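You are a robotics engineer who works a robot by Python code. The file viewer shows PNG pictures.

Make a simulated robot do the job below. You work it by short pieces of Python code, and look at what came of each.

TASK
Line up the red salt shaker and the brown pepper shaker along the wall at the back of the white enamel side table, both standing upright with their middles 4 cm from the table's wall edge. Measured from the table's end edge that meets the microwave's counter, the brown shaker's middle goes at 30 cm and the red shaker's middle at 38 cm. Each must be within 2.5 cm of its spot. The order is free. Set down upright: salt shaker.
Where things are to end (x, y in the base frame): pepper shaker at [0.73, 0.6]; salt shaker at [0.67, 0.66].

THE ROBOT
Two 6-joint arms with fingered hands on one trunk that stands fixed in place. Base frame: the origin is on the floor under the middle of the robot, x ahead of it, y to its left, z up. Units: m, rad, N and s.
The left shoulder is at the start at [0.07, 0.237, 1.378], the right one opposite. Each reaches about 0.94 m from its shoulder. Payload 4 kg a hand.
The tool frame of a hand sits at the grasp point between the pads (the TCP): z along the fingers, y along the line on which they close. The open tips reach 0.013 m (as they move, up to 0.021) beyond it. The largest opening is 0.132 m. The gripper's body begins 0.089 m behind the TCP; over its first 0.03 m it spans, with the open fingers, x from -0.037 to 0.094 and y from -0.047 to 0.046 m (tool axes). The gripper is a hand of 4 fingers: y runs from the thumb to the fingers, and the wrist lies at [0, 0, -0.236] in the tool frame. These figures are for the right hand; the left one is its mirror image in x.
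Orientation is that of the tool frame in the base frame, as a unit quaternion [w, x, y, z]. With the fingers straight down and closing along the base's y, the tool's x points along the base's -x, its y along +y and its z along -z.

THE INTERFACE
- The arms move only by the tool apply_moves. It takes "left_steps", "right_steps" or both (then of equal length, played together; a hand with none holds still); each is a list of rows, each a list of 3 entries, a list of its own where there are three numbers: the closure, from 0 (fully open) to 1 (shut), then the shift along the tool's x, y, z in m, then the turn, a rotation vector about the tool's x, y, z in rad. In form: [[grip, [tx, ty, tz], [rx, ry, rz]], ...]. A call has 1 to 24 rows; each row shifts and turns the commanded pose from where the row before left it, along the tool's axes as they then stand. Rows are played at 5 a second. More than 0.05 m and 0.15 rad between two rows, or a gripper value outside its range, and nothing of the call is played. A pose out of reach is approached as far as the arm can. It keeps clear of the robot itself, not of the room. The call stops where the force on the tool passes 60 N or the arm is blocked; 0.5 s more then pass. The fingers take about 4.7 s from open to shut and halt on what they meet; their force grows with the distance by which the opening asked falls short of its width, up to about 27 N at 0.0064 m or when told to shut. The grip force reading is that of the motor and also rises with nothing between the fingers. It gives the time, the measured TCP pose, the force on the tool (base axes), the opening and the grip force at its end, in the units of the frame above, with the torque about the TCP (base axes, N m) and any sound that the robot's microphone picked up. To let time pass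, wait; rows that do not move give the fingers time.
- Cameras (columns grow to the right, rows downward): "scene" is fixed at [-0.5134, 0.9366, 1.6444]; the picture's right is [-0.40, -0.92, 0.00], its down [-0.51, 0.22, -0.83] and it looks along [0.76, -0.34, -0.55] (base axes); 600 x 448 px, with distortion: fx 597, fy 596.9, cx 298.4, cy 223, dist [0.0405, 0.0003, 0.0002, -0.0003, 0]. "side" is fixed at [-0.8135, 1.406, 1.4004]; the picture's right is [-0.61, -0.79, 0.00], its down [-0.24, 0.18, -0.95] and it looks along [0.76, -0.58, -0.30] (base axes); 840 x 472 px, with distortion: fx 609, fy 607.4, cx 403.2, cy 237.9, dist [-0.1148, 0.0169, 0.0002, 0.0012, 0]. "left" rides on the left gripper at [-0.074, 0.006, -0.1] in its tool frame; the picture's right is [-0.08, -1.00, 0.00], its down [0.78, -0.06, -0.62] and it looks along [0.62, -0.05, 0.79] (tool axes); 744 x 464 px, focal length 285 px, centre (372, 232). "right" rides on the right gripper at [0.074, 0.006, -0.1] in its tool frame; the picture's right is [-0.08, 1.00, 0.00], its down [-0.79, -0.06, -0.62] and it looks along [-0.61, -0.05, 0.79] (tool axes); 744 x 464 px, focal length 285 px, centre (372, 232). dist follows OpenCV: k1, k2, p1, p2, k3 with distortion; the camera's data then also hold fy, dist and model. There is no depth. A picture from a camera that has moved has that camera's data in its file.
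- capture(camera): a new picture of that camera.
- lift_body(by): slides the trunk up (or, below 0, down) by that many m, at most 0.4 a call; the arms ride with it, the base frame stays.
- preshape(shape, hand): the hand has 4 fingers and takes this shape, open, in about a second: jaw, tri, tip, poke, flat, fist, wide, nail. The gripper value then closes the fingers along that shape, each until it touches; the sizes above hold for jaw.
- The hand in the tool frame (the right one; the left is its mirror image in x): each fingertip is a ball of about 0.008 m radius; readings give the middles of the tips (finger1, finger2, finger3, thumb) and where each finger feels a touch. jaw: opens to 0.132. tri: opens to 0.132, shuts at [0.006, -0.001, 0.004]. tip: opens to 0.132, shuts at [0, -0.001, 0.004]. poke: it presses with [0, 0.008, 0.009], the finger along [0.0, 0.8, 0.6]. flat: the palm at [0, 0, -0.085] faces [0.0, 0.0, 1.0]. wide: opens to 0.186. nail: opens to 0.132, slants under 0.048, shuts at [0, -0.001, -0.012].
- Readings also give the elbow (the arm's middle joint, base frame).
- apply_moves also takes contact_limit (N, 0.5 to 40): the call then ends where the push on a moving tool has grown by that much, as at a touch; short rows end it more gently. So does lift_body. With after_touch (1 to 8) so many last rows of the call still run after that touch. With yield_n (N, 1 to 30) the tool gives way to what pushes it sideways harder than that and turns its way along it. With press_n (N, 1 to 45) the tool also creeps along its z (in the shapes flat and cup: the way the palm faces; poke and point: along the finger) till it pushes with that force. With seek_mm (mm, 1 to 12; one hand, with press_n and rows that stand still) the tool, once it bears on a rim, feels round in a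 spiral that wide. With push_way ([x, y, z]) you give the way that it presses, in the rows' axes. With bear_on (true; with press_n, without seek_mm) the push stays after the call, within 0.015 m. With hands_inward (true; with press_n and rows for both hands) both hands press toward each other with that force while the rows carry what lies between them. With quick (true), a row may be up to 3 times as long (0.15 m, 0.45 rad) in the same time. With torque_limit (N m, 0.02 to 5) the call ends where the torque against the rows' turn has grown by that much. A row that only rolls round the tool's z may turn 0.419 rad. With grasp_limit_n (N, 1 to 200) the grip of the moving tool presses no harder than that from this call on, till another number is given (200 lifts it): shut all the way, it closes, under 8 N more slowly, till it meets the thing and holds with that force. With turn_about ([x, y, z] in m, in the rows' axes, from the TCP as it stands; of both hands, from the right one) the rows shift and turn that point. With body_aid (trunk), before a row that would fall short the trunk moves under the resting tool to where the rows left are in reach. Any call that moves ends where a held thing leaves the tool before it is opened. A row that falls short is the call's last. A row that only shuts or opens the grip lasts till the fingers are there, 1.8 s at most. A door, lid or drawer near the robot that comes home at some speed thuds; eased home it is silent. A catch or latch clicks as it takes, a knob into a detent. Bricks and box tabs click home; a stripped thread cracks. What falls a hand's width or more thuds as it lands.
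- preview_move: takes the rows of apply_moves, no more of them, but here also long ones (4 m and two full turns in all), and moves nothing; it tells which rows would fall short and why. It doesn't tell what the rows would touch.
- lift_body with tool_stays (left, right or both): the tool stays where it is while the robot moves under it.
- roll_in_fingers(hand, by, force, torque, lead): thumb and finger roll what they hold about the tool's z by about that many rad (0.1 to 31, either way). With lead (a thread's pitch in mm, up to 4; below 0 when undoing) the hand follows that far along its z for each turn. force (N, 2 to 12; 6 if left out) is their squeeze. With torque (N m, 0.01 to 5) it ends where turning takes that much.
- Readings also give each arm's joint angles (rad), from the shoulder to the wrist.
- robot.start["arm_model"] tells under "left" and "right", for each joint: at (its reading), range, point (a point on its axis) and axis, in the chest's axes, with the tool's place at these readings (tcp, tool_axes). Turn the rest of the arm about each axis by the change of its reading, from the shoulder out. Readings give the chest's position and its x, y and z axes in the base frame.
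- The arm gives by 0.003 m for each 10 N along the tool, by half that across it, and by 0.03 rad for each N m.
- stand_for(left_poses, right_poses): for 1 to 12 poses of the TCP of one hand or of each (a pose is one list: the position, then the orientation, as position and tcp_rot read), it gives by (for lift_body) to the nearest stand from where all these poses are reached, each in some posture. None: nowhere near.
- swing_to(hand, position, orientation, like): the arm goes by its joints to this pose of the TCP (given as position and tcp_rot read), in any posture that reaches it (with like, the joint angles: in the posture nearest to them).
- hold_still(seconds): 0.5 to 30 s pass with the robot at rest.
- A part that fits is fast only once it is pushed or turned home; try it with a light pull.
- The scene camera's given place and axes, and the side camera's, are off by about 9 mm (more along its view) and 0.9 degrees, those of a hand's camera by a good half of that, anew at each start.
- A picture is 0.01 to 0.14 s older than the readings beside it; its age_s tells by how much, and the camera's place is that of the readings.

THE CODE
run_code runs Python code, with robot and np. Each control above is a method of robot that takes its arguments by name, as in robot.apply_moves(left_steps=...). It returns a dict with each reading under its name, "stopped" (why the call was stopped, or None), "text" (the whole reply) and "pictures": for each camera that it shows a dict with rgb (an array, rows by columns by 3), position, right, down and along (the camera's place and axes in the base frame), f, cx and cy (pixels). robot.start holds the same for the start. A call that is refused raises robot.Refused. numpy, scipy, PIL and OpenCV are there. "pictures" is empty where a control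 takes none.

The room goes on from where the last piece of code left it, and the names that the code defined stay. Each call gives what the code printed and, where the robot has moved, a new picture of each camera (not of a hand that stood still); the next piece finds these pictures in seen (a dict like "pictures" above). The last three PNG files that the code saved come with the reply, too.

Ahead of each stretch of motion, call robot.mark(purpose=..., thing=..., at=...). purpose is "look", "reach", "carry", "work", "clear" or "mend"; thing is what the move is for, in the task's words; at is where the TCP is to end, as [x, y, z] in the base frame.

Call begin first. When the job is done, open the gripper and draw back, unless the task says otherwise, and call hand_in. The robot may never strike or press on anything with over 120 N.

Request:
begin()

```text
The code runs in /workdir/runs/start0.
time: 0.0
left_position: [0.3954, 0.5283, 0.9582]
left_tcp_rot: [-0.001, 0.0, 1.0, 0.0]
left_wrist_force: [-0.4, 0.3, -0.3]
left_wrist_torque: [-0.02, 0.02, 0.01]
left_finger_gap: 0.1317
left_grasp_force: 0.0
left_shape: jaw
left_fingertips: [[-0.023, 0.074, 0.0042], [-0.0002, 0.0746, 0.0045], [0.0223, 0.0741, 0.0052], [-0.0003, -0.0757, 0.0046]]
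left_joint angles: [-0.372, 1.391, 0.0, 1.845, 1.295, -1.262, 1.855]
left_elbow: [0.0737, 0.589, 1.307]
right_position: [0.6618, -0.4529, 0.9711]
right_tcp_rot: [0.0, 0.0, 1.0, 0.0]
right_wrist_force: [0.0, -1.0, -0.7]
right_wrist_torque: [-0.02, 0.03, -0.01]
right_finger_gap: 0.1318
right_grasp_force: 0.1
right_shape: jaw
right_fingertips: [[0.0229, 0.0743, 0.0047], [0.0001, 0.0743, 0.0051], [-0.0234, 0.0742, 0.0045], [-0.0004, -0.0747, 0.0034]]
right_joint angles: [0.798, 0.379, 0.0, 0.951, 0.267, -1.778, -1.792]
right_elbow: [0.3334, -0.3668, 1.1685]
trunk travel left (down, up): [-0.861, 0.079]
chest position: [-0.0001, -0.0007, 1.3776]
chest axes: [[1.0, 0.0, -0.0003], [0.0, 1.0, -0.0001], [0.0003, 0.0001, 1.0]]
at 0 s; pictures: scene, right, left, side
```

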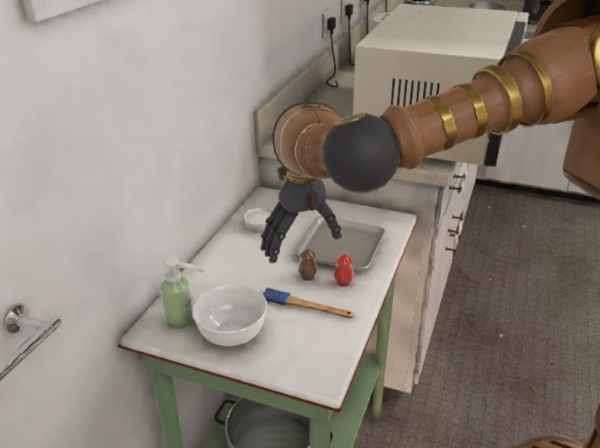

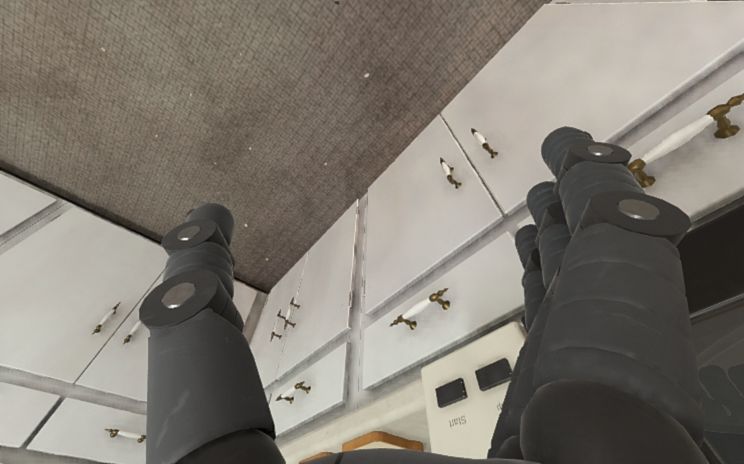

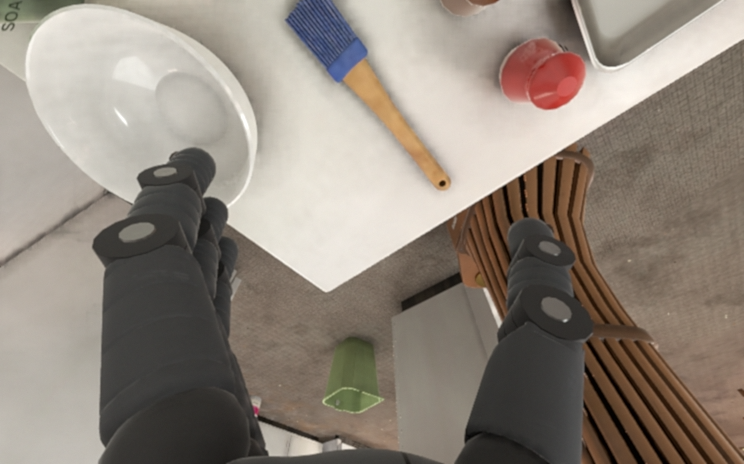

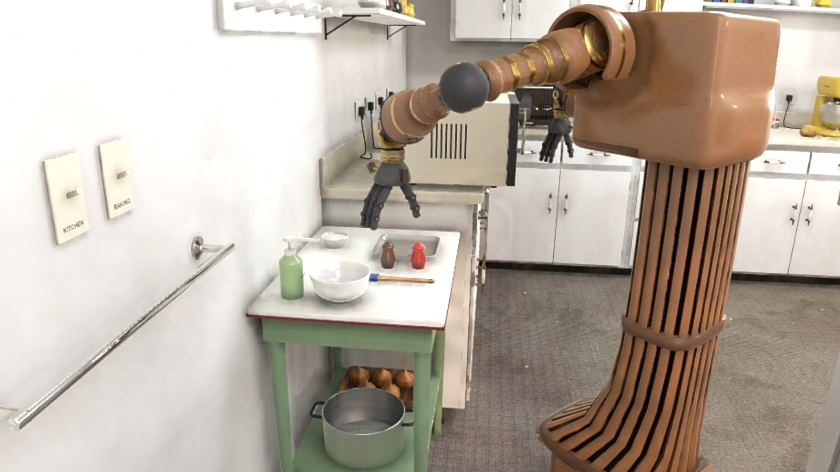

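```python
from PIL import Image
import cv2
S=robot.start
for k,v in S.items():
    if k not in('pictures','text'): print(k,v)
for c,p in S['pictures'].items():
    print(c,{k:(v if k!='rgb' else v.shape) for k,v in p.items()})
def crop(p,box,s,name):
    im=Image.fromarray(p['rgb']).crop(box); im=im.resize((im.width*s,im.height*s),Image.BICUBIC); im.save(name)
P=S['pictures']
crop(P['scene'],(100,160,440,440),4,'a.png')
crop(P['side'],(230,190,490,350),5,'b.png')
crop(P['left'],(400,0,700,200),4,'c.png')
```

```text
stopped None
time 0.0
left_position [0.3954, 0.5283, 0.9582]
left_tcp_rot [-0.001, 0.0, 1.0, 0.0]
left_wrist_force [-0.4, 0.3, -0.3]
left_wrist_torque [-0.02, 0.02, 0.01]
left_finger_gap 0.1317
left_grasp_force 0.0
left_shape jaw
left_fingertips [[-0.023, 0.074, 0.0042], [-0.0002, 0.0746, 0.0045], [0.0223, 0.0741, 0.0052], [-0.0003, -0.0757, 0.0046]]
left_joint angles [-0.372, 1.391, 0.0, 1.845, 1.295, -1.262, 1.855]
left_elbow [0.0737, 0.589, 1.307]
right_position [0.6618, -0.4529, 0.9711]
right_tcp_rot [0.0, 0.0, 1.0, 0.0]
right_wrist_force [0.0, -1.0, -0.7]
right_wrist_torque [-0.02, 0.03, -0.01]
right_finger_gap 0.1318
right_grasp_force 0.1
right_shape jaw
right_fingertips [[0.0229, 0.0743, 0.0047], [0.0001, 0.0743, 0.0051], [-0.0234, 0.0742, 0.0045], [-0.0004, -0.0747, 0.0034]]
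right_joint angles [0.798, 0.379, 0.0, 0.951, 0.267, -1.778, -1.792]
right_elbow [0.3334, -0.3668, 1.1685]
trunk travel left (down, up) [-0.861, 0.079]
chest position [-0.0001, -0.0007, 1.3776]
chest axes [[1.0, 0.0, -0.0003], [0.0, 1.0, -0.0001], [0.0003, 0.0001, 1.0]]
arm_model {'left': {'at': [-0.3721, 1.3912, 0.0, 1.84534, 1.29573, -1.261, 1.85459], 'range': [[-1.15192, 2.96706], [-0.40143, 2.56563], [0.0, 0.0], [0.03491, 2.51327], [-2.86234, 2.86234], [-2.00713, 2.00713], [-3.00197, 3.00197]], 'point': [[0.0696, 0.1637, 0.0003], [0.0696, 0.2366, 0.0003], [0.0626, 0.3424, -0.0176], [0.0755, 0.5893, -0.0707], [0.1814, 0.5897, -0.1121], [0.3937, 0.5278, -0.1828], [0.3938, 0.5278, -0.2378]], 'axis': [[0.0, -1.0, -0.0001], [0.9317, 0.0, -0.3633], [0.0, 0.0, 0.0], [-0.3575, -0.1785, -0.9167], [-0.9144, 0.2667, 0.3046], [-0.2801, -0.96, -0.0001], [-0.0002, -0.0001, 1.0]], 'slides': [False, False, False, False, False, False, False], 'tcp': [0.3938, 0.5278, -0.4192], 'tool_axes': [[-1.0, 0.0001, -0.0002], [0.0001, 1.0, 0.0001], [0.0002, 0.0001, -1.0]]}, 'right': {'at': [0.79796, 0.37943, 0.0, 0.95173, 0.26721, -1.77901, -1.79228], 'range': [[-1.15192, 2.96706], [-0.40143, 2.56563], [0.0, 0.0], [0.03491, 2.51327], [-2.86234, 2.86234], [-2.00713, 2.00713], [-3.00197, 3.00197]], 'point': [[0.0696, -0.1639, 0.0003], [0.0696, -0.2368, 0.0003], [0.1411, -0.2766, -0.0695], [0.3298, -0.3695, -0.2097], [0.4384, -0.4024, -0.2166], [0.6601, -0.4524, -0.1685], [0.6601, -0.4524, -0.2235]], 'axis': [[0.0, -1.0, -0.0001], [-0.698, 0.0, -0.7161], [0.0, 0.0, 0.0], [-0.2652, -0.9289, 0.2584], [0.9544, -0.2149, 0.207], [-0.2197, -0.9756, 0.0001], [0.0003, -0.0002, -1.0]], 'slides': [False, False, False, False, False, False, False], 'tcp': [0.6602, -0.4524, -0.4049], 'tool_axes': [[-1.0, -0.0001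, -0.0003], [-0.0001, 1.0, -0.0002], [0.0003, -0.0002, -1.0]]}}
scene {'position': array([-0.5134,  0.9366,  1.6444]), 'right': array([-0.4033, -0.915 ,  0.    ]), 'down': array([-0.5065,  0.2233, -0.8328]), 'along': array([ 0.7621, -0.3359, -0.5535]), 'f': 597.0, 'cx': 298.4, 'cy': 223.0, 'fy': 596.9, 'dist': array([ 0.0405,  0.0003,  0.0002, -0.0003,  0.    ]), 'model': 'radial', 'age_s': 0.118, 'rgb': (448, 600, 3)}
right {'position': array([ 0.5867, -0.4461,  1.0718]), 'right': array([ 7.840e-02,  9.969e-01, -8.000e-04]), 'down': array([ 0.7846, -0.0612,  0.617 ]), 'along': array([ 0.615 , -0.049 , -0.7869]), 'f': 284.8, 'cx': 372.0, 'cy': 232.0, 'age_s': 0.019, 'rgb': (464, 744, 3)}
left {'position': array([0.4672, 0.5341, 1.0591]), 'right': array([ 7.920e-02, -9.969e-01,  3.000e-04]), 'down': array([-0.7852, -0.0622,  0.6161]), 'along': array([-0.6141, -0.049 , -0.7877]), 'f': 284.8, 'cx': 372.0, 'cy': 232.0, 'age_s': 0.04, 'rgb': (464, 744, 3)}
side {'position': array([-0.8135,  1.406 ,  1.4004]), 'right': array([-0.6071, -0.7946,  0.    ]), 'down': array([-0.2399,  0.1833, -0.9533]), 'along': array([ 0.7576, -0.5788, -0.3019]), 'f': 609.0, 'cx': 403.2, 'cy': 237.9, 'fy': 607.4, 'dist': array([-0.1148,  0.0169,  0.0002,  0.0012,  0.    ]), 'model': 'radial', 'age_s': 0.073, 'rgb': (472, 840, 3)}
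at 0 s; pictures: a.png, b.png, c.png
```

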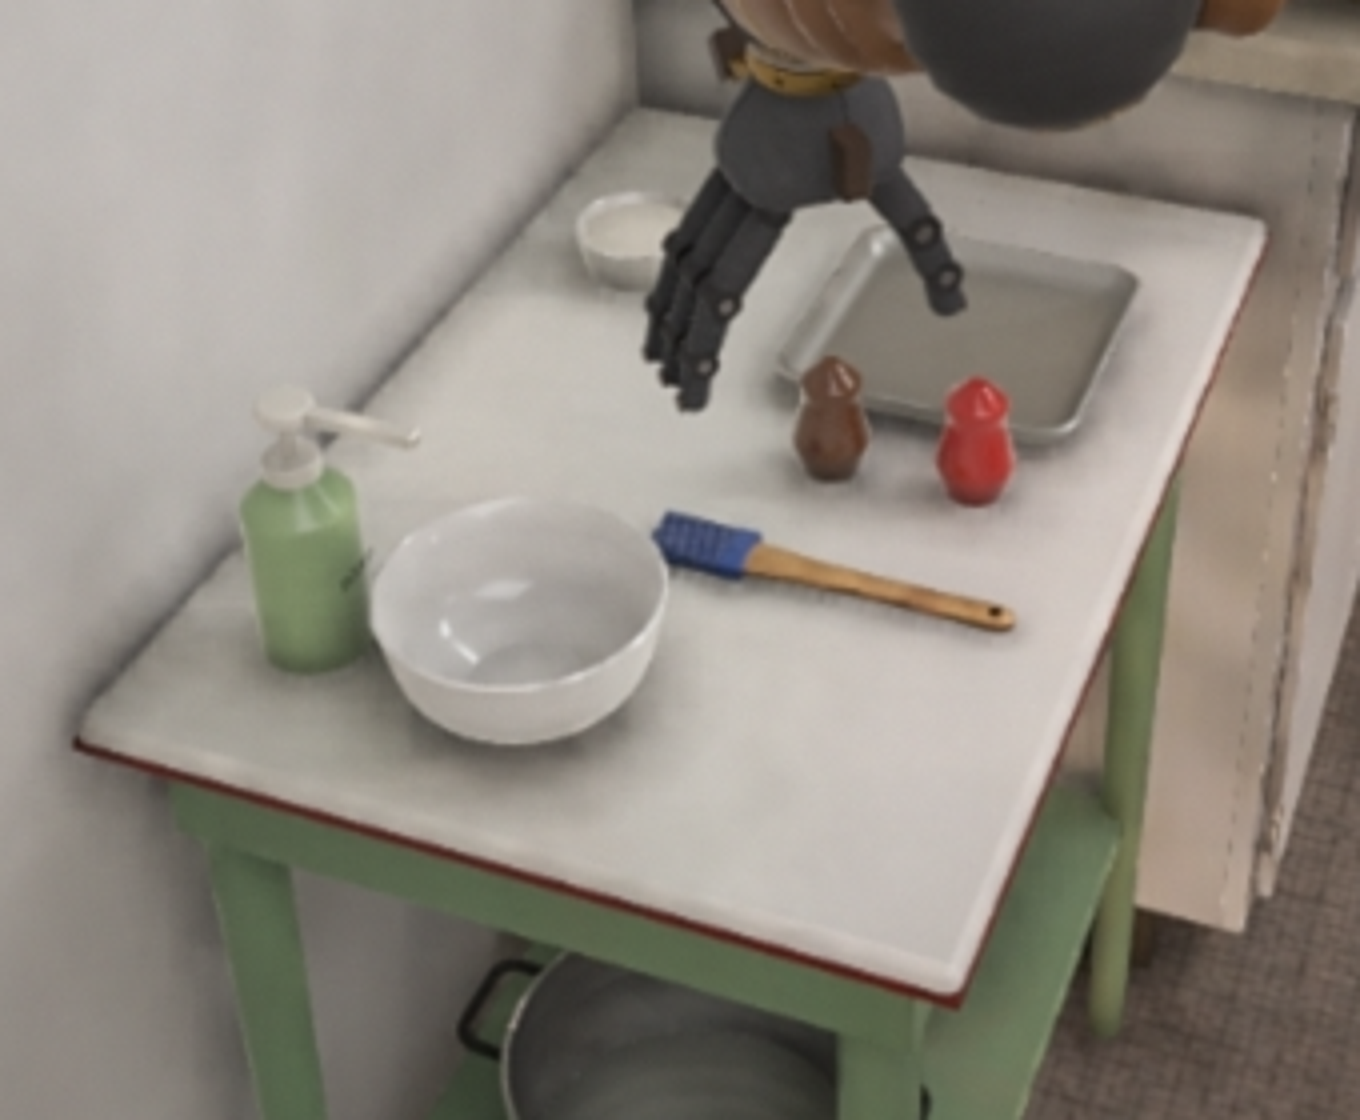

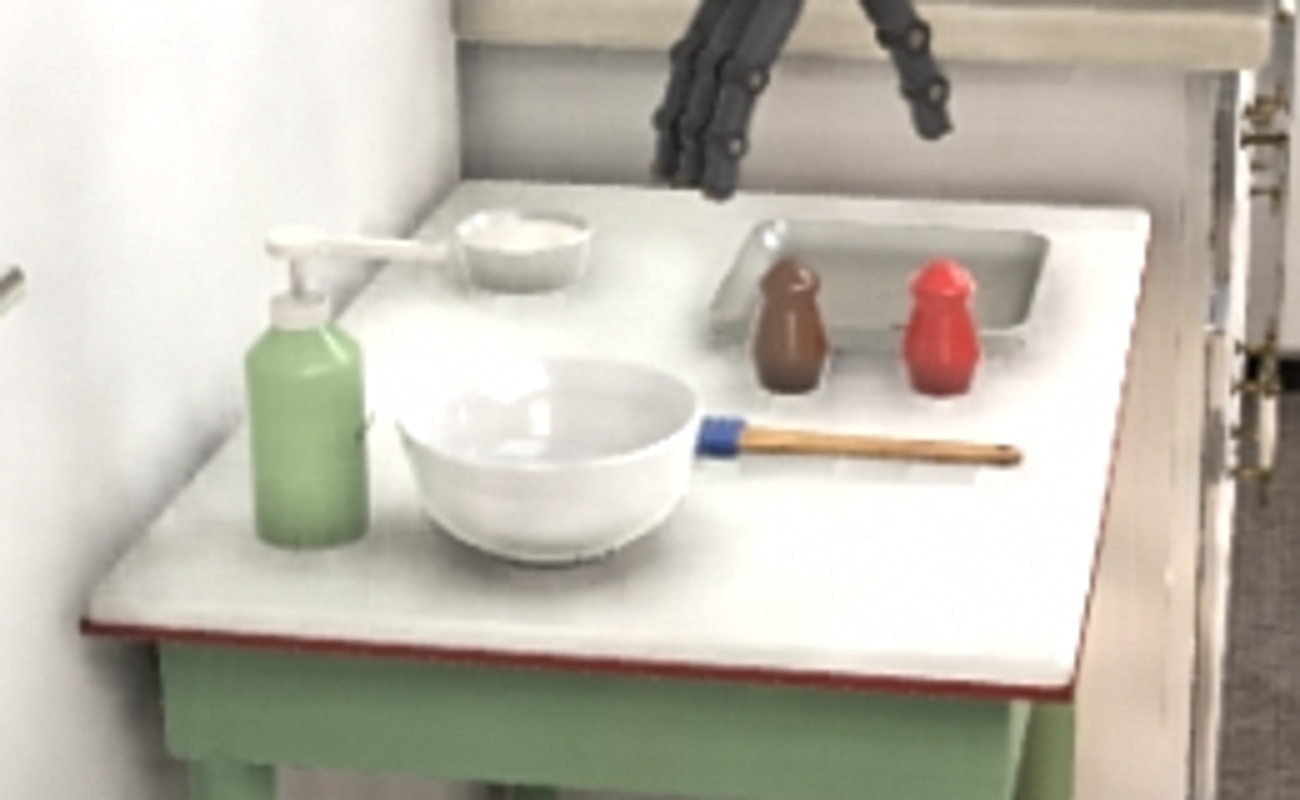

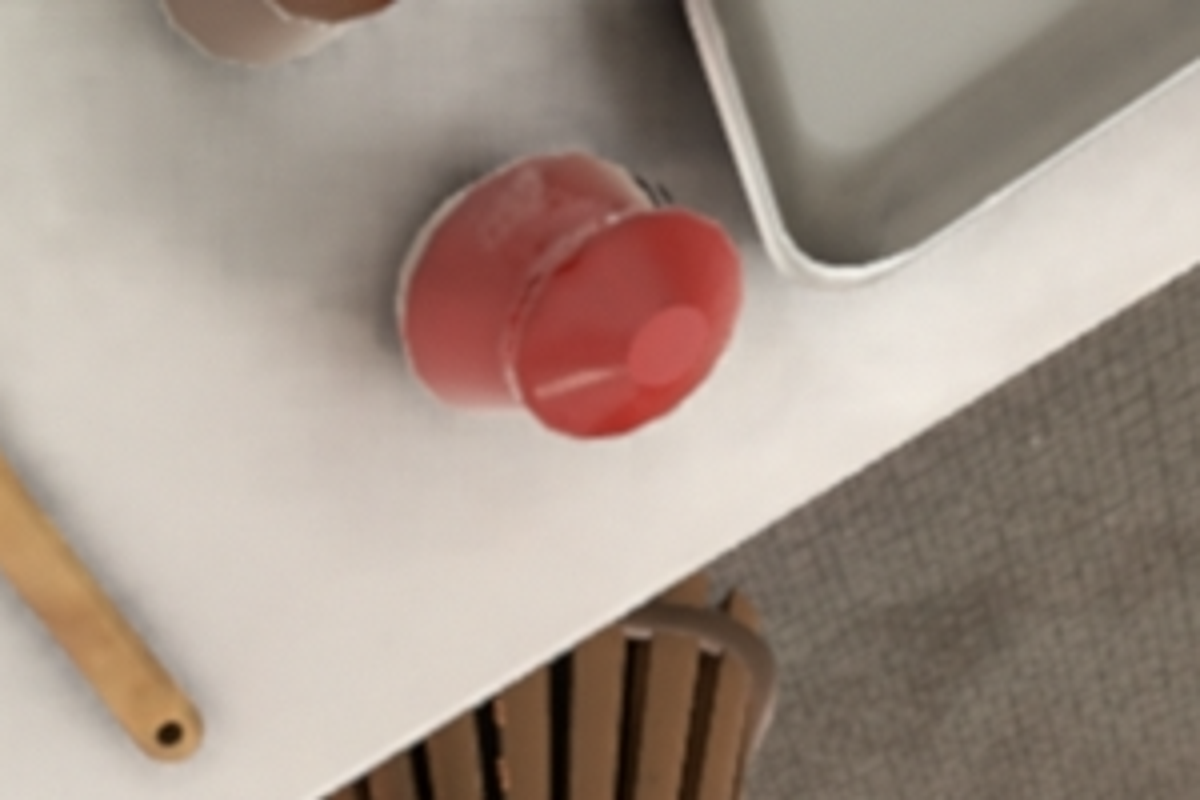

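```python
from scipy.spatial.transform import Rotation as Rot
from scipy.optimize import least_squares
np.set_printoptions(precision=4,suppress=True)
def Kd(p):
    return np.array([[p['f'],0,p['cx']],[0,p.get('fy',p['f']),p['cy']],[0,0,1.]]), np.array(p.get('dist',np.zeros(5)),float)
def Rc(p):
    M=np.array([p['right'],p['down'],p['along']],float).T
    u,_,vt=np.linalg.svd(M); return u@vt
def ray(p,uv):
    K,d=Kd(p); n=cv2.undistortPoints(np.array([[uv]],float),K,d)[0,0]
    v=Rc(p)@np.array([n[0],n[1],1]); return np.array(p['position'],float),v/np.linalg.norm(v)
def proj(p,X):
    K,d=Kd(p); X=np.atleast_2d(X).astype(float); c=(X-p['position'])@Rc(p)
    return cv2.projectPoints(c,np.zeros(3),np.zeros(3),K,d)[0][:,0].squeeze()
def onz(p,uv,z):
    o,v=ray(p,uv); return o+v*(z-o[2])/v[2]
def tri(obs):
    A=np.zeros((3,3));b=np.zeros(3)
    for p,uv in obs:
        o,v=ray(p,uv);M=np.eye(3)-np.outer(v,v);A+=M;b+=M@o
    X=np.linalg.solve(A,b)
    return X,[np.round(proj(p,X)-uv,1) for p,uv in obs]
sc=lambda x,y:(100+x/4-.5,160+y/4-.5)
sd=lambda x,y:(230+x/5-.5,190+y/5-.5)
lf=lambda x,y:(400+x/4-.5,y/4-.5)
F={'redtop':dict(scene=sc(978,381),side=sd(944,260),left=lf(667,346)),
'browntop':dict(scene=sc(835,360),side=sd(790,260)),
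'hole':dict(scene=sc(996,611),side=sd(1005,449),left=lf(170,734)),
'c_near_front':dict(scene=sc(962,993),side=sd(1073,686),left=(327,292)),
'c_near_wall':dict(scene=sc(76,737),side=sd(83,620)),
'c_far_wall':dict(scene=sc(640,108),side=sd(462,181)),
'c_far_front':dict(scene=sc(1267,222),side=sd(1149,211)),
'thumb':dict(scene=sc(947,298),side=sd(932,124)),
'f1':dict(scene=sc(692,396),side=sd(719,184)),
'bowl_small':dict(scene=sc(637,227),side=sd(523,232)),
'soap':dict(scene=sc(283,403),side=sd(296,236)),
}
for k,o in F.items(): print(k,*tri([(P[c],uv) for c,uv in o.items()]))
for c in('scene','side'):
    print(c,proj(P[c],[[.3954,.5283-.0757,.9582-.0046],[.3954-.0223,.5283+.0741,.9582-.005]]),F['thumb'][c],F['f1'][c])
```

```text
redtop [0.431  0.4087 0.866 ] [array([ 0.3, -8.3]), array([-1.7,  6.5]), array([-1.6, 15.5])]
browntop [0.4097 0.5143 0.9078] [array([-3.1, -1.9]), array([2.7, 1.2])]
hole [0.3243 0.4499 0.7976] [array([ 0.5, -8.2]), array([-1. ,  6.7]), array([-0.6,  7.3])]
c_near_front [0.1197 0.5759 0.7787] [array([-0.2, -7.8]), array([0.2, 6.6]), array([-0.6,  4.3])]
c_near_wall [0.3913 0.9235 0.8191] [array([-4.3, -2.7]), array([3.7, 2.2])]
c_far_wall [0.7969 0.4843 0.8517] [array([-4.2, -2.7]), array([3.7, 2.1])]
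c_far_front [0.4985 0.1805 0.8528] [array([-2., -1.]), array([1.6, 0.6])]
thumb [0.3162 0.4973 1.0003] [array([-2.4, -1.5]), array([2. , 0.9])]
f1 [0.2983 0.6361 0.9976] [array([-3.2, -2. ]), array([2.6, 1.3])]
bowl_small [0.6218 0.5481 0.8755] [array([-3.4, -2.2]), array([2.9, 1.6])]
soap [0.3977 0.8026 0.9776] [array([-4. , -2.7]), array([3.3, 2. ])]
scene [[335.2356 226.3531]
 [272.0081 249.5371]] (336.25, 234.0) (272.5, 258.5)
side [[412.1948 223.1918]
 [369.9742 235.6246]] (415.9, 214.3) (373.3, 226.3)
at 0 s; pictures: none, as the robot has not moved
```

```python
crop(P['side'],(520,100,600,180),10,'a.png')
crop(P['side'],(345,165,445,245),10,'b.png')
crop(P['scene'],(245,180,365,280),8,'c.png')
print(proj(P['side'],[[.6618,-.4529-.0747,.9711-.0034],[.6618-.023,-.4529+.0743,.9711-.0047],[.6618,-.4529+.0743,.9711-.0047],[.6618+.023,-.4529+.0743,.9711-.0047]]))
print(proj(P['side'],S['left_elbow']),proj(P['scene'],S['left_elbow']))
tips=np.array(S['left_fingertips'])*[-1,1,-1]+S['left_position']
for c in('scene','side','left'):print(c,proj(P[c],tips))
```

```text
[[566.5551 162.7303]
 [546.4662 168.2045]
 [541.7199 167.253 ]
 [537.0404 166.3163]]
[460.2471  97.281 ] [363.0785 148.2291]
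scene [[263.7436 237.0722]
 [267.5848 243.2791]
 [272.0106 249.6195]
 [335.1704 226.2792]]
side [[359.8409 231.0649]
 [364.6989 233.3339]
 [369.9756 235.7019]
 [412.1243 223.1666]]
left [[184.8945 152.1582]
 [200.8626 202.0688]
 [216.062  240.8224]
 [536.2455 223.7748]]
at 0 s; pictures: a.png, b.png, c.png
```

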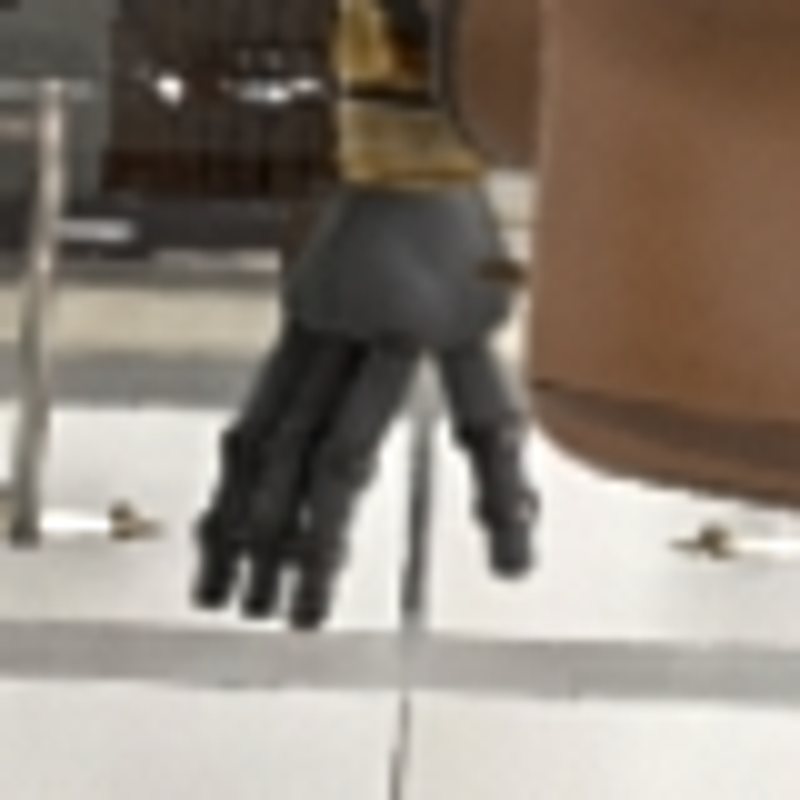

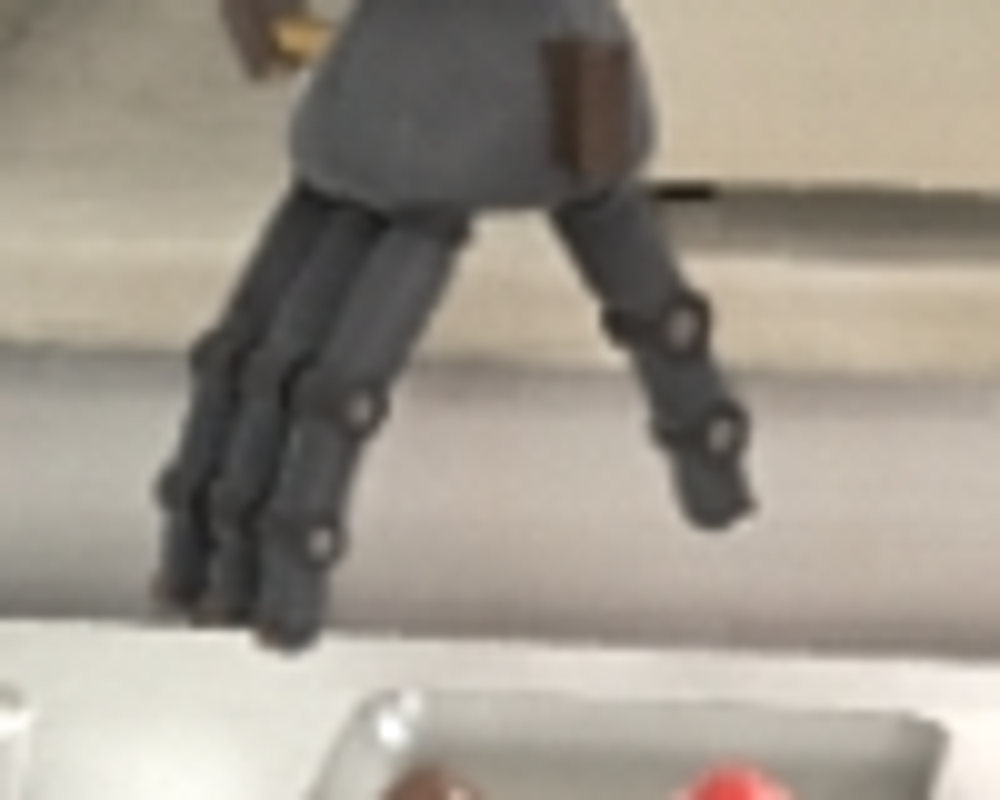

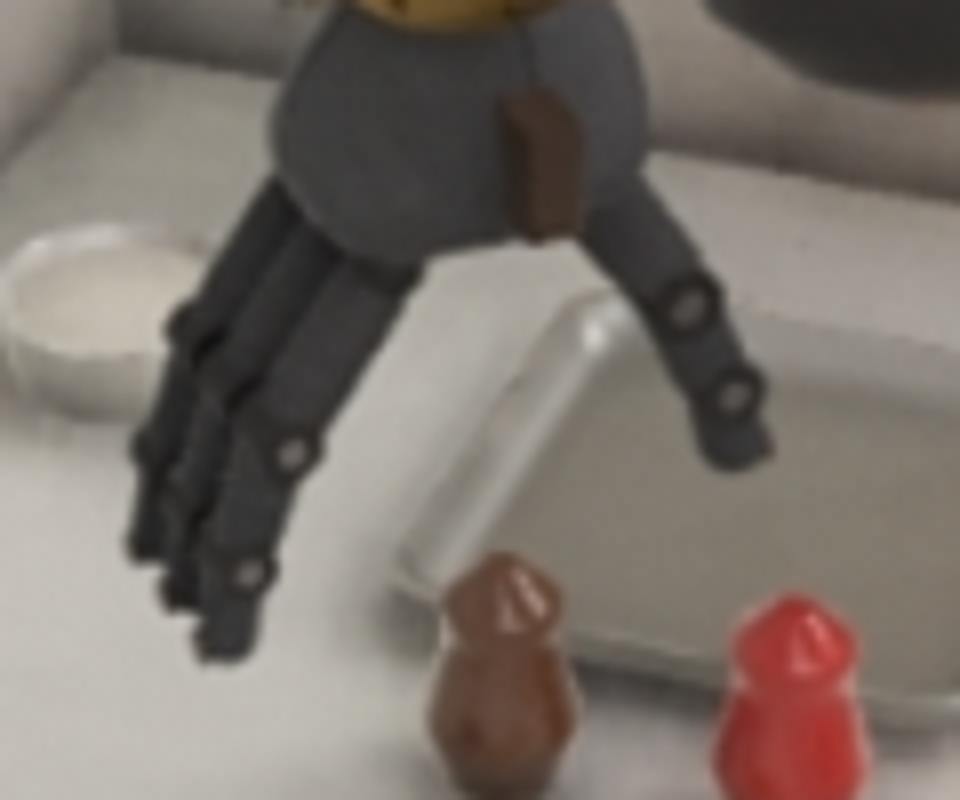

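```python
A_=lambda x,y:(520+x/10-.5,100+y/10-.5)
B_=lambda x,y:(345+x/10-.5,165+y/10-.5)
C_=lambda x,y:(245+x/8-.5,180+y/8-.5)
rt=np.array(S['right_fingertips'])*[-1,1,-1]+S['right_position']
# (camera name, picture, uv, X, sigma)
known=[('side',P['side'],A_(510,556),rt[3],.7),('side',P['side'],A_(307,609),rt[0],.7),('side',P['side'],A_(260,597),rt[1],.7),('side',P['side'],A_(213,588),rt[2],.7),
('side',P['side'],B_(712,496),tips[3],.7),('side',P['side'],B_(289,620),tips[2],.7),('side',P['side'],B_(235,597),tips[1],1),('side',P['side'],B_(186,580),tips[0],1),
('scene',P['scene'],C_(731,440),tips[3],.7),('scene',P['scene'],C_(226,633),tips[2],.7),('scene',P['scene'],C_(190,582),tips[1],1),('scene',P['scene'],C_(157,534),tips[0],1),
('left',P['left'],(192,168),tips[0],4),('left',P['left'],(529,238),tips[3],4)]
free={k:[(c,P[c],uv,1.0) for c,uv in o.items()] for k,o in F.items() if k not in('thumb','f1')}
def adj(p,d):
    R=Rc(p); R2=R@Rot.from_rotvec(d[:3]).as_matrix(); q=dict(p); q['right'],q['down'],q['along']=R2.T; q['position']=np.array(p['position'])+R@d[3:6]; return q
cams=['scene','side','left']
def BA(known,free,verbose=True):
    names=list(free)
    x0=np.r_[np.zeros(18),np.concatenate([tri([(p,uv) for c,p,uv,s in free[n]])[0] for n in names])]
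    def res(x):
        D={c:x[6*i:6*i+6] for i,c in enumerate(cams)}; X=dict(zip(names,x[18:].reshape(-1,3))); r=[]
        for c in cams:
            k=.6 if c=='left' else 1
            r+=list(D[c][:3]/(.011*k))+list(D[c][3:]/(np.array([.005,.005,.009])*k))
        for c,p,uv,Y,s in known: r+=list((proj(adj(p,D[c]),Y)-uv)/s)
        for n in names:
            for c,p,uv,s in free[n]: r+=list((proj(adj(p,D[c]),X[n])-uv)/s)
        a,b,c_,d=[X[n] for n in('c_near_front','c_near_wall','c_far_wall','c_far_front')]
        r+=[(a[2]-q[2])/.002 for q in(b,c_,d)]+list((a-b+c_-d)[:2]/.004)+[np.dot(b-a,d-a)/.002,(X['redtop'][2]-X['browntop'][2])/.001]
        return np.array(r)
    s=least_squares(res,x0,x_scale=.01); x=s.x
    D={c:x[6*i:6*i+6] for i,c in enumerate(cams)}; X=dict(zip(names,x[18:].reshape(-1,3)))
    sdv=np.sqrt(np.diag(np.linalg.inv(s.jac.T@s.jac)))[18:].reshape(-1,3)
    if verbose:
        print('cost',s.cost,len(s.fun),np.round(s.fun,1)); print(D)
        for n,e in zip(names,sdv): print(n,X[n],e)
    return D,X
D,X=BA(known,free)
u=X['c_near_wall']-X['c_far_wall'];print(np.linalg.norm(u));u/=np.linalg.norm(u); w=X['c_far_front']-X['c_far_wall'];print(np.linalg.norm(w));w/=np.linalg.norm(w)
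print(u,w,X['c_far_wall']+.3*u+.04*w,X['c_far_wall']+.38*u+.04*w)
```

```text
cost 6.7485092080774605 95 [ 1.3 -0.1  0.6  0.  -0.  -0.2 -1.3 -0.4 -0.6 -0.3  0.1  0.2  0.6  0.2
 -0.   0.2 -1.5 -0.9 -0.1 -0.3  0.2 -0.2  0.1  0.2  0.  -0.1 -0.3  0.5
 -0.2  0.3 -0.   0.1  0.  -0.5 -0.1  0.3  0.2 -0.3  0.1 -0.1  0.4 -0.3
 -0.2 -0.1 -0.  -0.9 -0.1  0.3 -0.4  0.2  0.1  0.1 -0.3  0.   0.3 -0.3
  0.   0.1 -0.1 -0.1  0.   0.  -0.5  0.3  0.5 -0.4 -0.  -0.1  0.2  0.2
  0.  -0.4 -0.5 -0.5  0.3  0.6  0.3 -0.3 -0.2  0.6  0.1  0.1 -0.1 -0.1
  0.1  0.1 -0.1 -0.1  0.2 -0.  -0.2 -0.2 -0.2 -0.2  0.1]
{'scene': array([ 0.0143, -0.0011,  0.0067,  0.0001, -0.0002, -0.0021]), 'side': array([-0.0142, -0.0042, -0.0063, -0.0017,  0.0004,  0.0014]), 'left': array([ 0.0039,  0.0013, -0.    ,  0.0005, -0.0044, -0.0048])}
redtop [0.4452 0.4038 0.8543] [0.0016 0.0019 0.0021]
browntop [0.4985 0.4686 0.8542] [0.0045 0.0031 0.0023]
hole [0.3352 0.4477 0.7882] [0.0017 0.0016 0.0021]
c_near_front [0.1287 0.5753 0.7711] [0.0023 0.0018 0.0021]
c_near_wall [0.4624 0.9134 0.7707] [0.0039 0.0022 0.0025]
c_far_wall [0.9643 0.4153 0.7711] [0.0068 0.0039 0.0027]
c_far_front [0.6313 0.0782 0.7714] [0.0056 0.0048 0.0027]
bowl_small [0.7457 0.497  0.81  ] [0.0124 0.006  0.0069]
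soap [0.4747 0.7832 0.9355] [0.0076 0.0029 0.0045]
0.707149096337581
0.47382496235177196
[-0.7098  0.7044 -0.0005] [-0.7027 -0.7114  0.0007] [0.7233 0.5982 0.771 ] [0.6665 0.6545 0.7709]
at 0 s; pictures: none, as the robot has not moved
```

```python
Q={c:adj(P[c],D[c]) for c in cams}
def prof(p,xy,uv):
    o,v=ray(p,uv); t=np.dot(np.array(xy)-o[:2],v[:2])/np.dot(v[:2],v[:2]); Y=o+t*v; return round(Y[2],4),round(np.linalg.norm(Y[:2]-xy),4)
for pt in [(914,283),(975,283),(917,303),(971,303),(904,345),(982,345),(916,386),(968,386)]:
    print(pt,prof(Q['side'],X['redtop'][:2],sd(*pt)))
for pt in [(946,403),(1009,403),(950,422),(1004,422),(937,460),(1015,460),(949,490),(1001,490)]:
    print(pt,prof(Q['scene'],X['redtop'][:2],sc(*pt)))
R0=np.diag([-1.,1,-1])
def Rtool(yaw,tilt): return Rot.from_euler('z',yaw,degrees=True).as_matrix()@Rot.from_euler('y',-tilt,degrees=True).as_matrix()@R0
def quat(R): q=Rot.from_matrix(R).as_quat(); return [float(q[3]),*map(float,q[:3])]
def mat(q): return Rot.from_quat([*q[1:],q[0]]).as_matrix()
print(Rtool(45,42))
for t in (40,45):
  for yaw in (45,30):
    q=quat(Rtool(yaw,t))
    poses=[[*p,*q] for p in [(.495,.465,.835),(.442,.40,.835),(.73,.6,.83),(.67,.66,.83),(.73,.6,.9),(.442,.4,.92)]]
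    print(t,yaw,robot.stand_for(left_poses=poses)['text'])
crop(P['side'],(370,230,440,280),16,'a.png');crop(P['scene'],(290,240,365,295),14,'b.png')
```

```text
(914, 283) (np.float64(0.8412), np.float64(0.0155))
(975, 283) (np.float64(0.8417), np.float64(0.0185))
(917, 303) (np.float64(0.8293), np.float64(0.0137))
(971, 303) (np.float64(0.8297), np.float64(0.0165))
(904, 345) (np.float64(0.8041), np.float64(0.0208))
(982, 345) (np.float64(0.8048), np.float64(0.023))
(916, 386) (np.float64(0.7794), np.float64(0.0138))
(968, 386) (np.float64(0.7798), np.float64(0.0156))
(946, 403) (np.float64(0.839), np.float64(0.0175))
(1009, 403) (np.float64(0.8411), np.float64(0.0181))
(950, 422) (np.float64(0.8256), np.float64(0.0148))
(1004, 422) (np.float64(0.8275), np.float64(0.0159))
(937, 460) (np.float64(0.7981), np.float64(0.0215))
(1015, 460) (np.float64(0.8009), np.float64(0.0232))
(949, 490) (np.float64(0.7764), np.float64(0.014))
(1001, 490) (np.float64(0.7784), np.float64(0.0161))
[[-0.5255 -0.7071  0.4731]
 [-0.5255  0.7071  0.4731]
 [-0.6691  0.     -0.7431]]
40 45 by: -0.2
40 30 by: -0.5
45 45 by: -0.1
45 30 by: -0.1
at 0 s; pictures: scene, side, a.png, b.png
```

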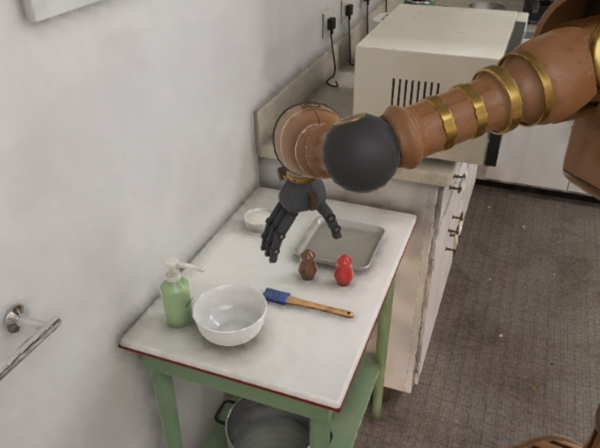

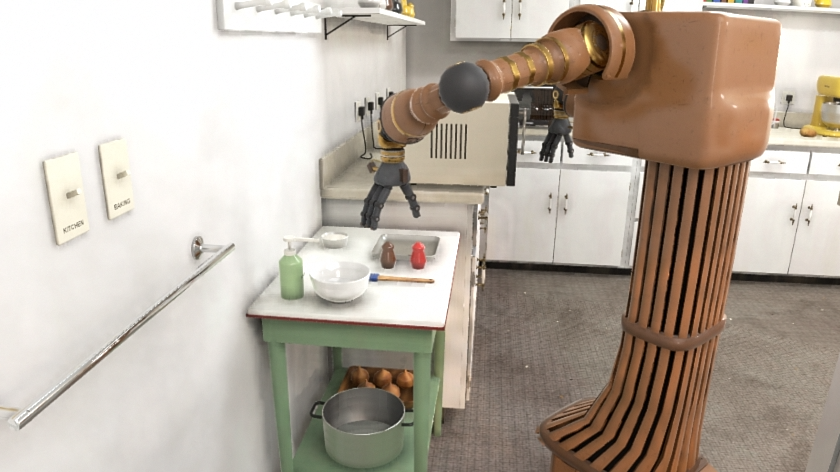

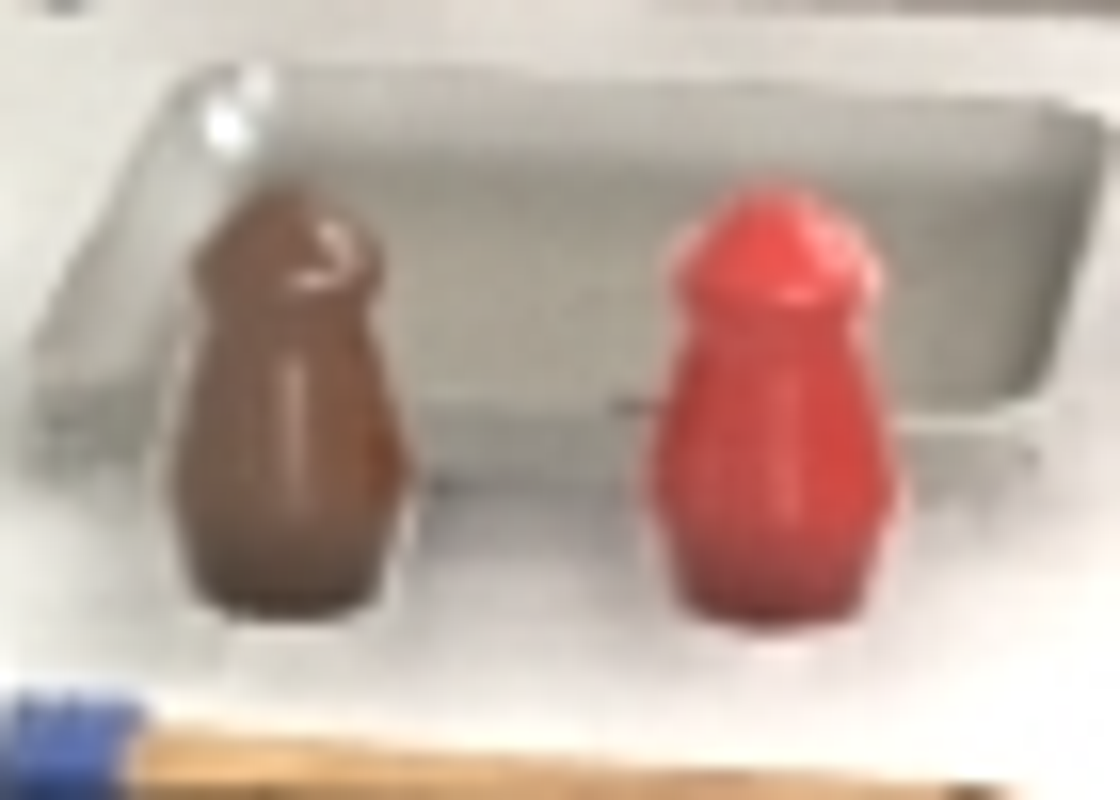

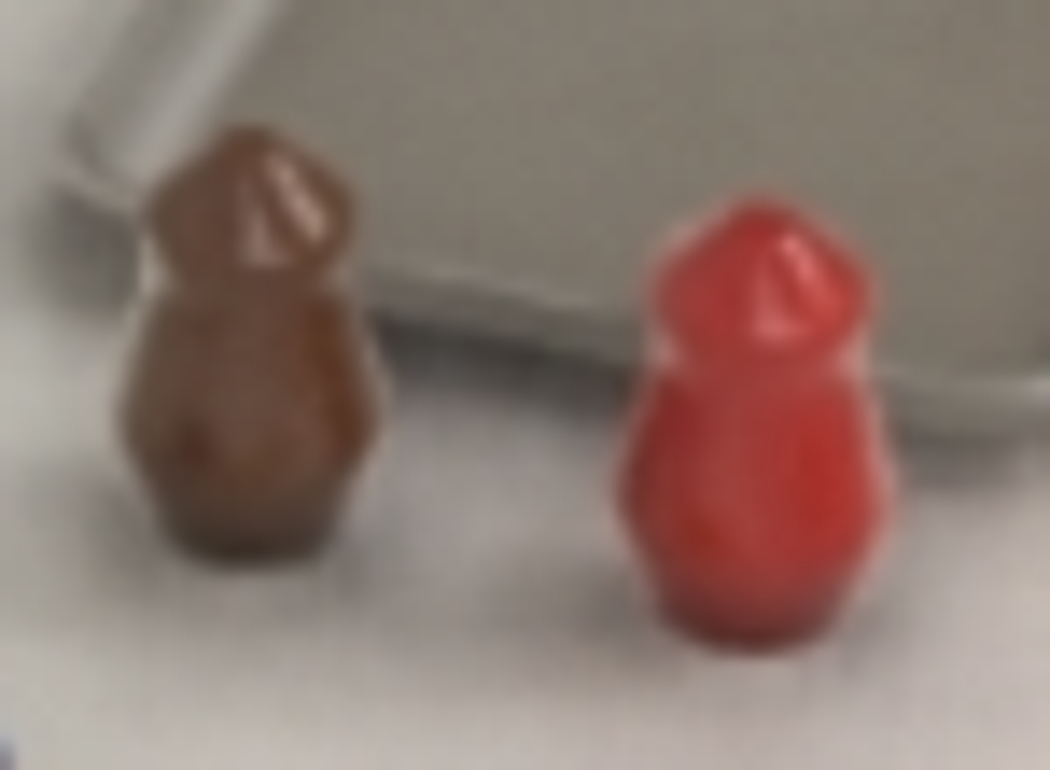

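```python
AM=S['arm_model']['left']
def fk(q):
    R=np.eye(3);t=np.zeros(3);pts=[]
    for i in range(7):
        p=np.array(AM['point'][i]);a=np.array(AM['axis'][i]);pts.append(R@p+t)
        Ri=Rot.from_rotvec(a*(q[i]-AM['at'][i])).as_matrix()
        t=R@(p-Ri@p)+t;R=R@Ri
    return R@AM['tcp']+t,R@np.array(AM['tool_axes']).T,np.array(pts)
def ik(p,R,cz,q0):
    idx=[0,1,3,4,5,6]
    def r(x):
        q=np.zeros(7);q[idx]=x;a,b,_=fk(q)
        return np.r_[a+[0,0,cz]-p,.3*Rot.from_matrix(b.T@R).as_rotvec()]
    lo,hi=np.array(AM['range'])[idx].T
    s=least_squares(r,np.clip(np.array(q0)[idx],lo+1e-4,hi-1e-4),bounds=(lo,hi));q=np.zeros(7);q[idx]=s.x
    return q,np.linalg.norm(s.fun)
from scipy.spatial.transform import Slerp
for dz,tilt,yaw in[(-.15,45,45),(-.2,45,45),(-.25,42,45),(-.2,45,35)]:
    print('---',dz,tilt,yaw)
    q=np.array(S['left_joint angles']);p0=np.array(S['left_position']);Ra=R0;Rb=Rtool(yaw,tilt)
    q,e=ik(p0,R0,1.3776+dz,q);print('start',q.round(2),round(e,4))
    for p in [(.47,.44,.9),(.495,.465,.835),(.495,.465,.9),(.725,.595,.88),(.725,.595,.835),(.67,.54,.92),(.42,.38,.9),(.442,.4,.835),(.665,.655,.835)]:
        p=np.array(p);sl=Slerp([0,1],Rot.from_matrix([Ra,Rb]));em=0
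        for s in np.linspace(0,1,6)[1:]:
            q,e=ik(p0+(p-p0)*s,sl(s).as_matrix(),1.3776+dz,q);em=max(em,e)
        print(p,q.round(2),round(em,4),'elbow',(fk(q)[2][3]+[0,0,1.3776+dz]).round(2));p0=p;Ra=Rb
```

```text
--- -0.15 45 45
start [-0.1   1.57  0.    1.88  1.55 -1.54  1.88] 0.0309
[0.47 0.44 0.9 ] [-0.14  0.62  0.    2.32 -0.04 -1.69  2.59] 0.0363 elbow [0.06 0.44 0.93]
[0.495 0.465 0.835] [-0.16  0.56  0.    2.12 -0.09 -1.47  2.58] 0.0 elbow [0.05 0.43 0.92]
[0.495 0.465 0.9  ] [-0.09  0.69  0.    2.23  0.04 -1.64  2.61] 0.0 elbow [0.08 0.46 0.95]
[0.725 0.595 0.88 ] [ 0.61  0.48  0.    1.19 -0.04 -1.18  2.2 ] 0.0 elbow [0.28 0.4  0.99]
[0.725 0.595 0.835] [ 0.59  0.46  0.    1.1  -0.07 -1.07  2.23] 0.0 elbow [0.27 0.4  0.98]
[0.67 0.54 0.92] [ 0.45  0.5   0.    1.59 -0.03 -1.44  2.27] 0.0 elbow [0.23 0.41 0.96]
[0.42 0.38 0.9 ] [-0.23  0.24  0.    2.49 -0.36 -1.71  2.33] 0.0 elbow [0.02 0.32 0.88]
[0.442 0.4   0.835] [-0.28  0.3   0.    2.3  -0.32 -1.51  2.45] 0.0 elbow [0.01 0.34 0.89]
[0.665 0.655 0.835] [ 0.42  0.64  0.    1.23  0.12 -1.07  2.24] 0.0 elbow [0.22 0.45 0.98]
--- -0.2 45 45
start [ 0.05  1.57  0.    1.88  1.59 -1.68  1.89] 0.0319
[0.47 0.44 0.9 ] [-0.05  0.72  0.    2.39  0.07 -1.83  2.62] 0.0387 elbow [0.09 0.47 0.91]
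[0.495 0.465 0.835] [-0.11  0.66  0.    2.21  0.   -1.6   2.6 ] 0.0 elbow [0.07 0.46 0.89]
[0.495 0.465 0.9  ] [-0.    0.79  0.    2.3   0.15 -1.76  2.65] 0.0 elbow [0.1  0.49 0.93]
[0.725 0.595 0.88 ] [ 0.65  0.51  0.    1.26 -0.02 -1.29  2.17] 0.0 elbow [0.28 0.41 0.95]
[0.725 0.595 0.835] [ 0.61  0.49  0.    1.19 -0.04 -1.19  2.2 ] 0.0 elbow [0.28 0.4  0.94]
[0.67 0.54 0.92] [ 0.52  0.53  0.    1.64  0.   -1.55  2.24] 0.0 elbow [0.25 0.42 0.92]
[0.42 0.38 0.9 ] [-0.07  0.24  0.    2.51 -0.36 -1.9   2.23] 0.016 elbow [0.08 0.32 0.83]
[0.442 0.4   0.835] [-0.21  0.36  0.    2.4  -0.26 -1.68  2.43] 0.007 elbow [0.03 0.36 0.84]
[0.665 0.655 0.835] [ 0.44  0.69  0.    1.32  0.17 -1.18  2.23] 0.0 elbow [0.22 0.46 0.94]
--- -0.25 42 45
start [ 0.19  1.57  0.    1.88  1.64 -1.81  1.89] 0.0273
[0.47 0.44 0.9 ] [ 0.11  0.83  0.    2.42  0.3  -1.98  2.68] 0.0342 elbow [0.13 0.5  0.89]
[0.495 0.465 0.835] [-0.    0.79  0.    2.26  0.2  -1.75  2.65] 0.0 elbow [0.1  0.49 0.88]
[0.495 0.465 0.9  ] [ 0.14  0.89  0.    2.32  0.35 -1.9   2.68] 0.0 elbow [0.13 0.52 0.91]
[0.725 0.595 0.88 ] [ 0.75  0.53  0.    1.27  0.03 -1.43  2.11] 0.0 elbow [0.3  0.42 0.92]
[0.725 0.595 0.835] [ 0.69  0.51  0.    1.23  0.02 -1.34  2.14] 0.0 elbow [0.29 0.41 0.91]
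[0.67 0.54 0.92] [ 0.63  0.55  0.    1.63  0.05 -1.69  2.18] 0.0 elbow [0.28 0.42 0.9 ]
[0.42 0.38 0.9 ] [ 0.03  0.71  0.    2.51  0.19 -2.01  2.64] 0.0426 elbow [0.11 0.47 0.86]
[0.442 0.4   0.835] [-0.07  0.49  0.    2.47 -0.09 -1.91  2.46] 0.027 elbow [0.08 0.4  0.81]
[0.665 0.655 0.835] [ 0.53  0.73  0.    1.36  0.24 -1.33  2.18] 0.0 elbow [0.23 0.47 0.91]
--- -0.2 45 35
start [ 0.05  1.57  0.    1.88  1.59 -1.68  1.89] 0.0319
[0.47 0.44 0.9 ] [-0.19  1.08  0.    2.42  0.33 -1.58  2.83] 0.0423 elbow [0.07 0.55 1.01]
[0.495 0.465 0.835] [-0.22  0.88  0.    2.24  0.18 -1.42  2.66] 0.0 elbow [0.05 0.51 0.95]
[0.495 0.465 0.9  ] [-0.15  1.11  0.    2.32  0.38 -1.51  2.81] 0.0 elbow [0.08 0.56 1.02]
[0.725 0.595 0.88 ] [ 0.61  0.58  0.    1.3   0.17 -1.23  2.02] 0.0 elbow [0.27 0.43 0.95]
[0.725 0.595 0.835] [ 0.57  0.55  0.    1.23  0.15 -1.13  2.03] 0.0 elbow [0.26 0.42 0.94]
[0.67 0.54 0.92] [ 0.46  0.62  0.    1.67  0.19 -1.47  2.14] 0.0 elbow [0.23 0.45 0.93]
[0.42 0.38 0.9 ] [-0.13  0.51  0.    2.51 -0.05 -1.82  2.38] 0.0293 elbow [0.06 0.41 0.86]
[0.442 0.4   0.835] [-0.3   0.6   0.    2.43 -0.05 -1.57  2.52] 0.0194 elbow [0.01 0.44 0.89]
[0.665 0.655 0.835] [ 0.39  0.76  0.    1.34  0.36 -1.09  2.07] 0.0 elbow [0.2  0.48 0.95]
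at 0 s; pictures: none, as the robot has not moved
```

```python
cur=S
def pose(r=None):
    r=r or cur; return np.array(r['left_position']),mat(r['left_tcp_rot'])
def rows_for(ctrl,R1,n,g,ease=True,start=None):
    # Bezier path from the present pose through control points, eased, as tool-frame rows
    from math import comb
    p0,Ra=start or pose(); C=np.array([p0,*ctrl]);m=len(C)-1
    tt=np.linspace(0,1,400);B=sum(comb(m,i)*(tt**i*(1-tt)**(m-i))[:,None]*C[i] for i in range(m+1))
    L=np.r_[0,np.cumsum(np.linalg.norm(np.diff(B,axis=0),axis=1))]
    s=np.linspace(0,1,n+1)[1:]
    if ease: s=.25*s+.75*(.5-.5*np.cos(np.pi*s))
    sl=Slerp([0,1],Rot.from_matrix([Ra,R1]));rows=[];p,R=p0,Ra;pts=[]
    gs=g if hasattr(g,'__len__') else [g]*n
    for si,gi in zip(s,gs):
        pn=np.array([np.interp(si*L[-1],L,B[:,k]) for k in range(3)]);Rn=sl(min(si,1)).as_matrix()
        rows.append([float(gi),(R.T@(pn-p)).tolist(),Rot.from_matrix(R.T@Rn).as_rotvec().tolist()]);p,R=pn,Rn;pts.append(pn)
    return rows,np.array(pts)
def show(r): print('\n'.join(l for l in r['text'].splitlines() if not l.startswith('right_')))
RG=Rtool(45,43)
rows,pts=rows_for([(.475,.445,1.02)],RG,14,.52)
print(robot.preview_move(left_steps=rows)['text'])
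q=np.array(S['left_joint angles']);R=R0
for r_,p in zip(rows,pts):
    R=R@Rot.from_rotvec(r_[2]).as_matrix();q,e=ik(p,R,1.3776,q);print(q.round(2),round(e,4))
# the rest of the job, 13 cm higher as the trunk is not lowered yet
ex=[];p=pts[-1]
for t in [(.492,.462,.965),(.725,.595,1.01),(.725,.595,.962),(.43,.39,1.03),(.44,.4,.965),(.665,.655,1.01),(.665,.655,.962)]:
    ex.append([.5,(RG.T@(np.array(t)-p)).tolist(),[0,0,0]]);p=np.array(t)
print(robot.preview_move(left_steps=rows+ex)['text'])
print('bowl',[onz(Q['scene'],sc(*a),.845) for a in[(521,595),(668,575),(373,610)]])
print('cabinet foot',[onz(P['right'],a,.1) for a in[(545,5),(440,113),(272,290),(160,245),(0,165)]])
```

```text
left hand would fall short: row 3, 4, 5, 6, 7 (row 3: the arm can't take that pose from this posture; short by 0.006 m and 0.052 rad; another posture of the arm reaches the last pose; with body_aid the robot looks for a place from which the rows are in reach)
left fingertips at the last pose, as now bent (base frame): [[0.436, 0.511, 1.032], [0.424, 0.499, 1.017], [0.412, 0.487, 1.001], [0.529, 0.393, 1.018]]
[-0.38  1.4   0.    1.86  1.29 -1.24  1.89] 0.0
[-0.44  1.48  0.    1.89  1.3  -1.14  1.99] 0.0
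[-0.51  1.57  0.    1.93  1.29 -1.03  2.12] 0.0018
[-0.51  1.57  0.    1.97  1.2  -1.02  2.25] 0.004
[-0.51  1.57  0.    2.02  1.1  -1.01  2.42] 0.0048
[-0.52  1.57  0.    2.08  0.98 -1.01  2.6 ] 0.0033
[-0.47  1.47  0.    2.13  0.83 -1.11  2.71] 0.0
[-0.36  1.26  0.    2.18  0.67 -1.29  2.7 ] 0.0
[-0.29  1.1   0.    2.21  0.52 -1.42  2.7 ] 0.0
[-0.24  0.95  0.    2.23  0.37 -1.51  2.68] 0.0
[-0.21  0.82  0.    2.24  0.23 -1.57  2.65] 0.0
[-0.18  0.72  0.    2.25  0.11 -1.6   2.63] 0.0
[-0.16  0.64  0.    2.25  0.02 -1.62  2.6 ] 0.0
[-0.16  0.6   0.    2.25 -0.03 -1.62  2.59] 0.0
left hand would fall short: row 3, 4, 5, 6, 7, 8, 9, 10 (row 3: the arm can't take that pose from this posture; short by 0.006 m and 0.052 rad; another posture of the arm reaches the last pose; with body_aid the robot looks for a place from which the rows are in reach)
left fingertips at the last pose, as now bent (base frame): [[0.626, 0.721, 0.975], [0.614, 0.709, 0.959], [0.602, 0.697, 0.943], [0.719, 0.602, 0.96]]
bowl [array([0.3892, 0.6934, 0.845 ]), array([0.3728, 0.6199, 0.845 ]), array([0.4092, 0.7647, 0.845 ])]
cabinet foot [array([0.615 , 0.0138, 0.1   ]), array([ 0.8712, -0.2465,  0.1   ]), array([ 1.6853, -1.0511,  0.1   ]), array([ 1.3461, -1.4636,  0.1   ]), array([ 0.9291, -1.8413,  0.1   ])]
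at 0 s; pictures: scene, side
```

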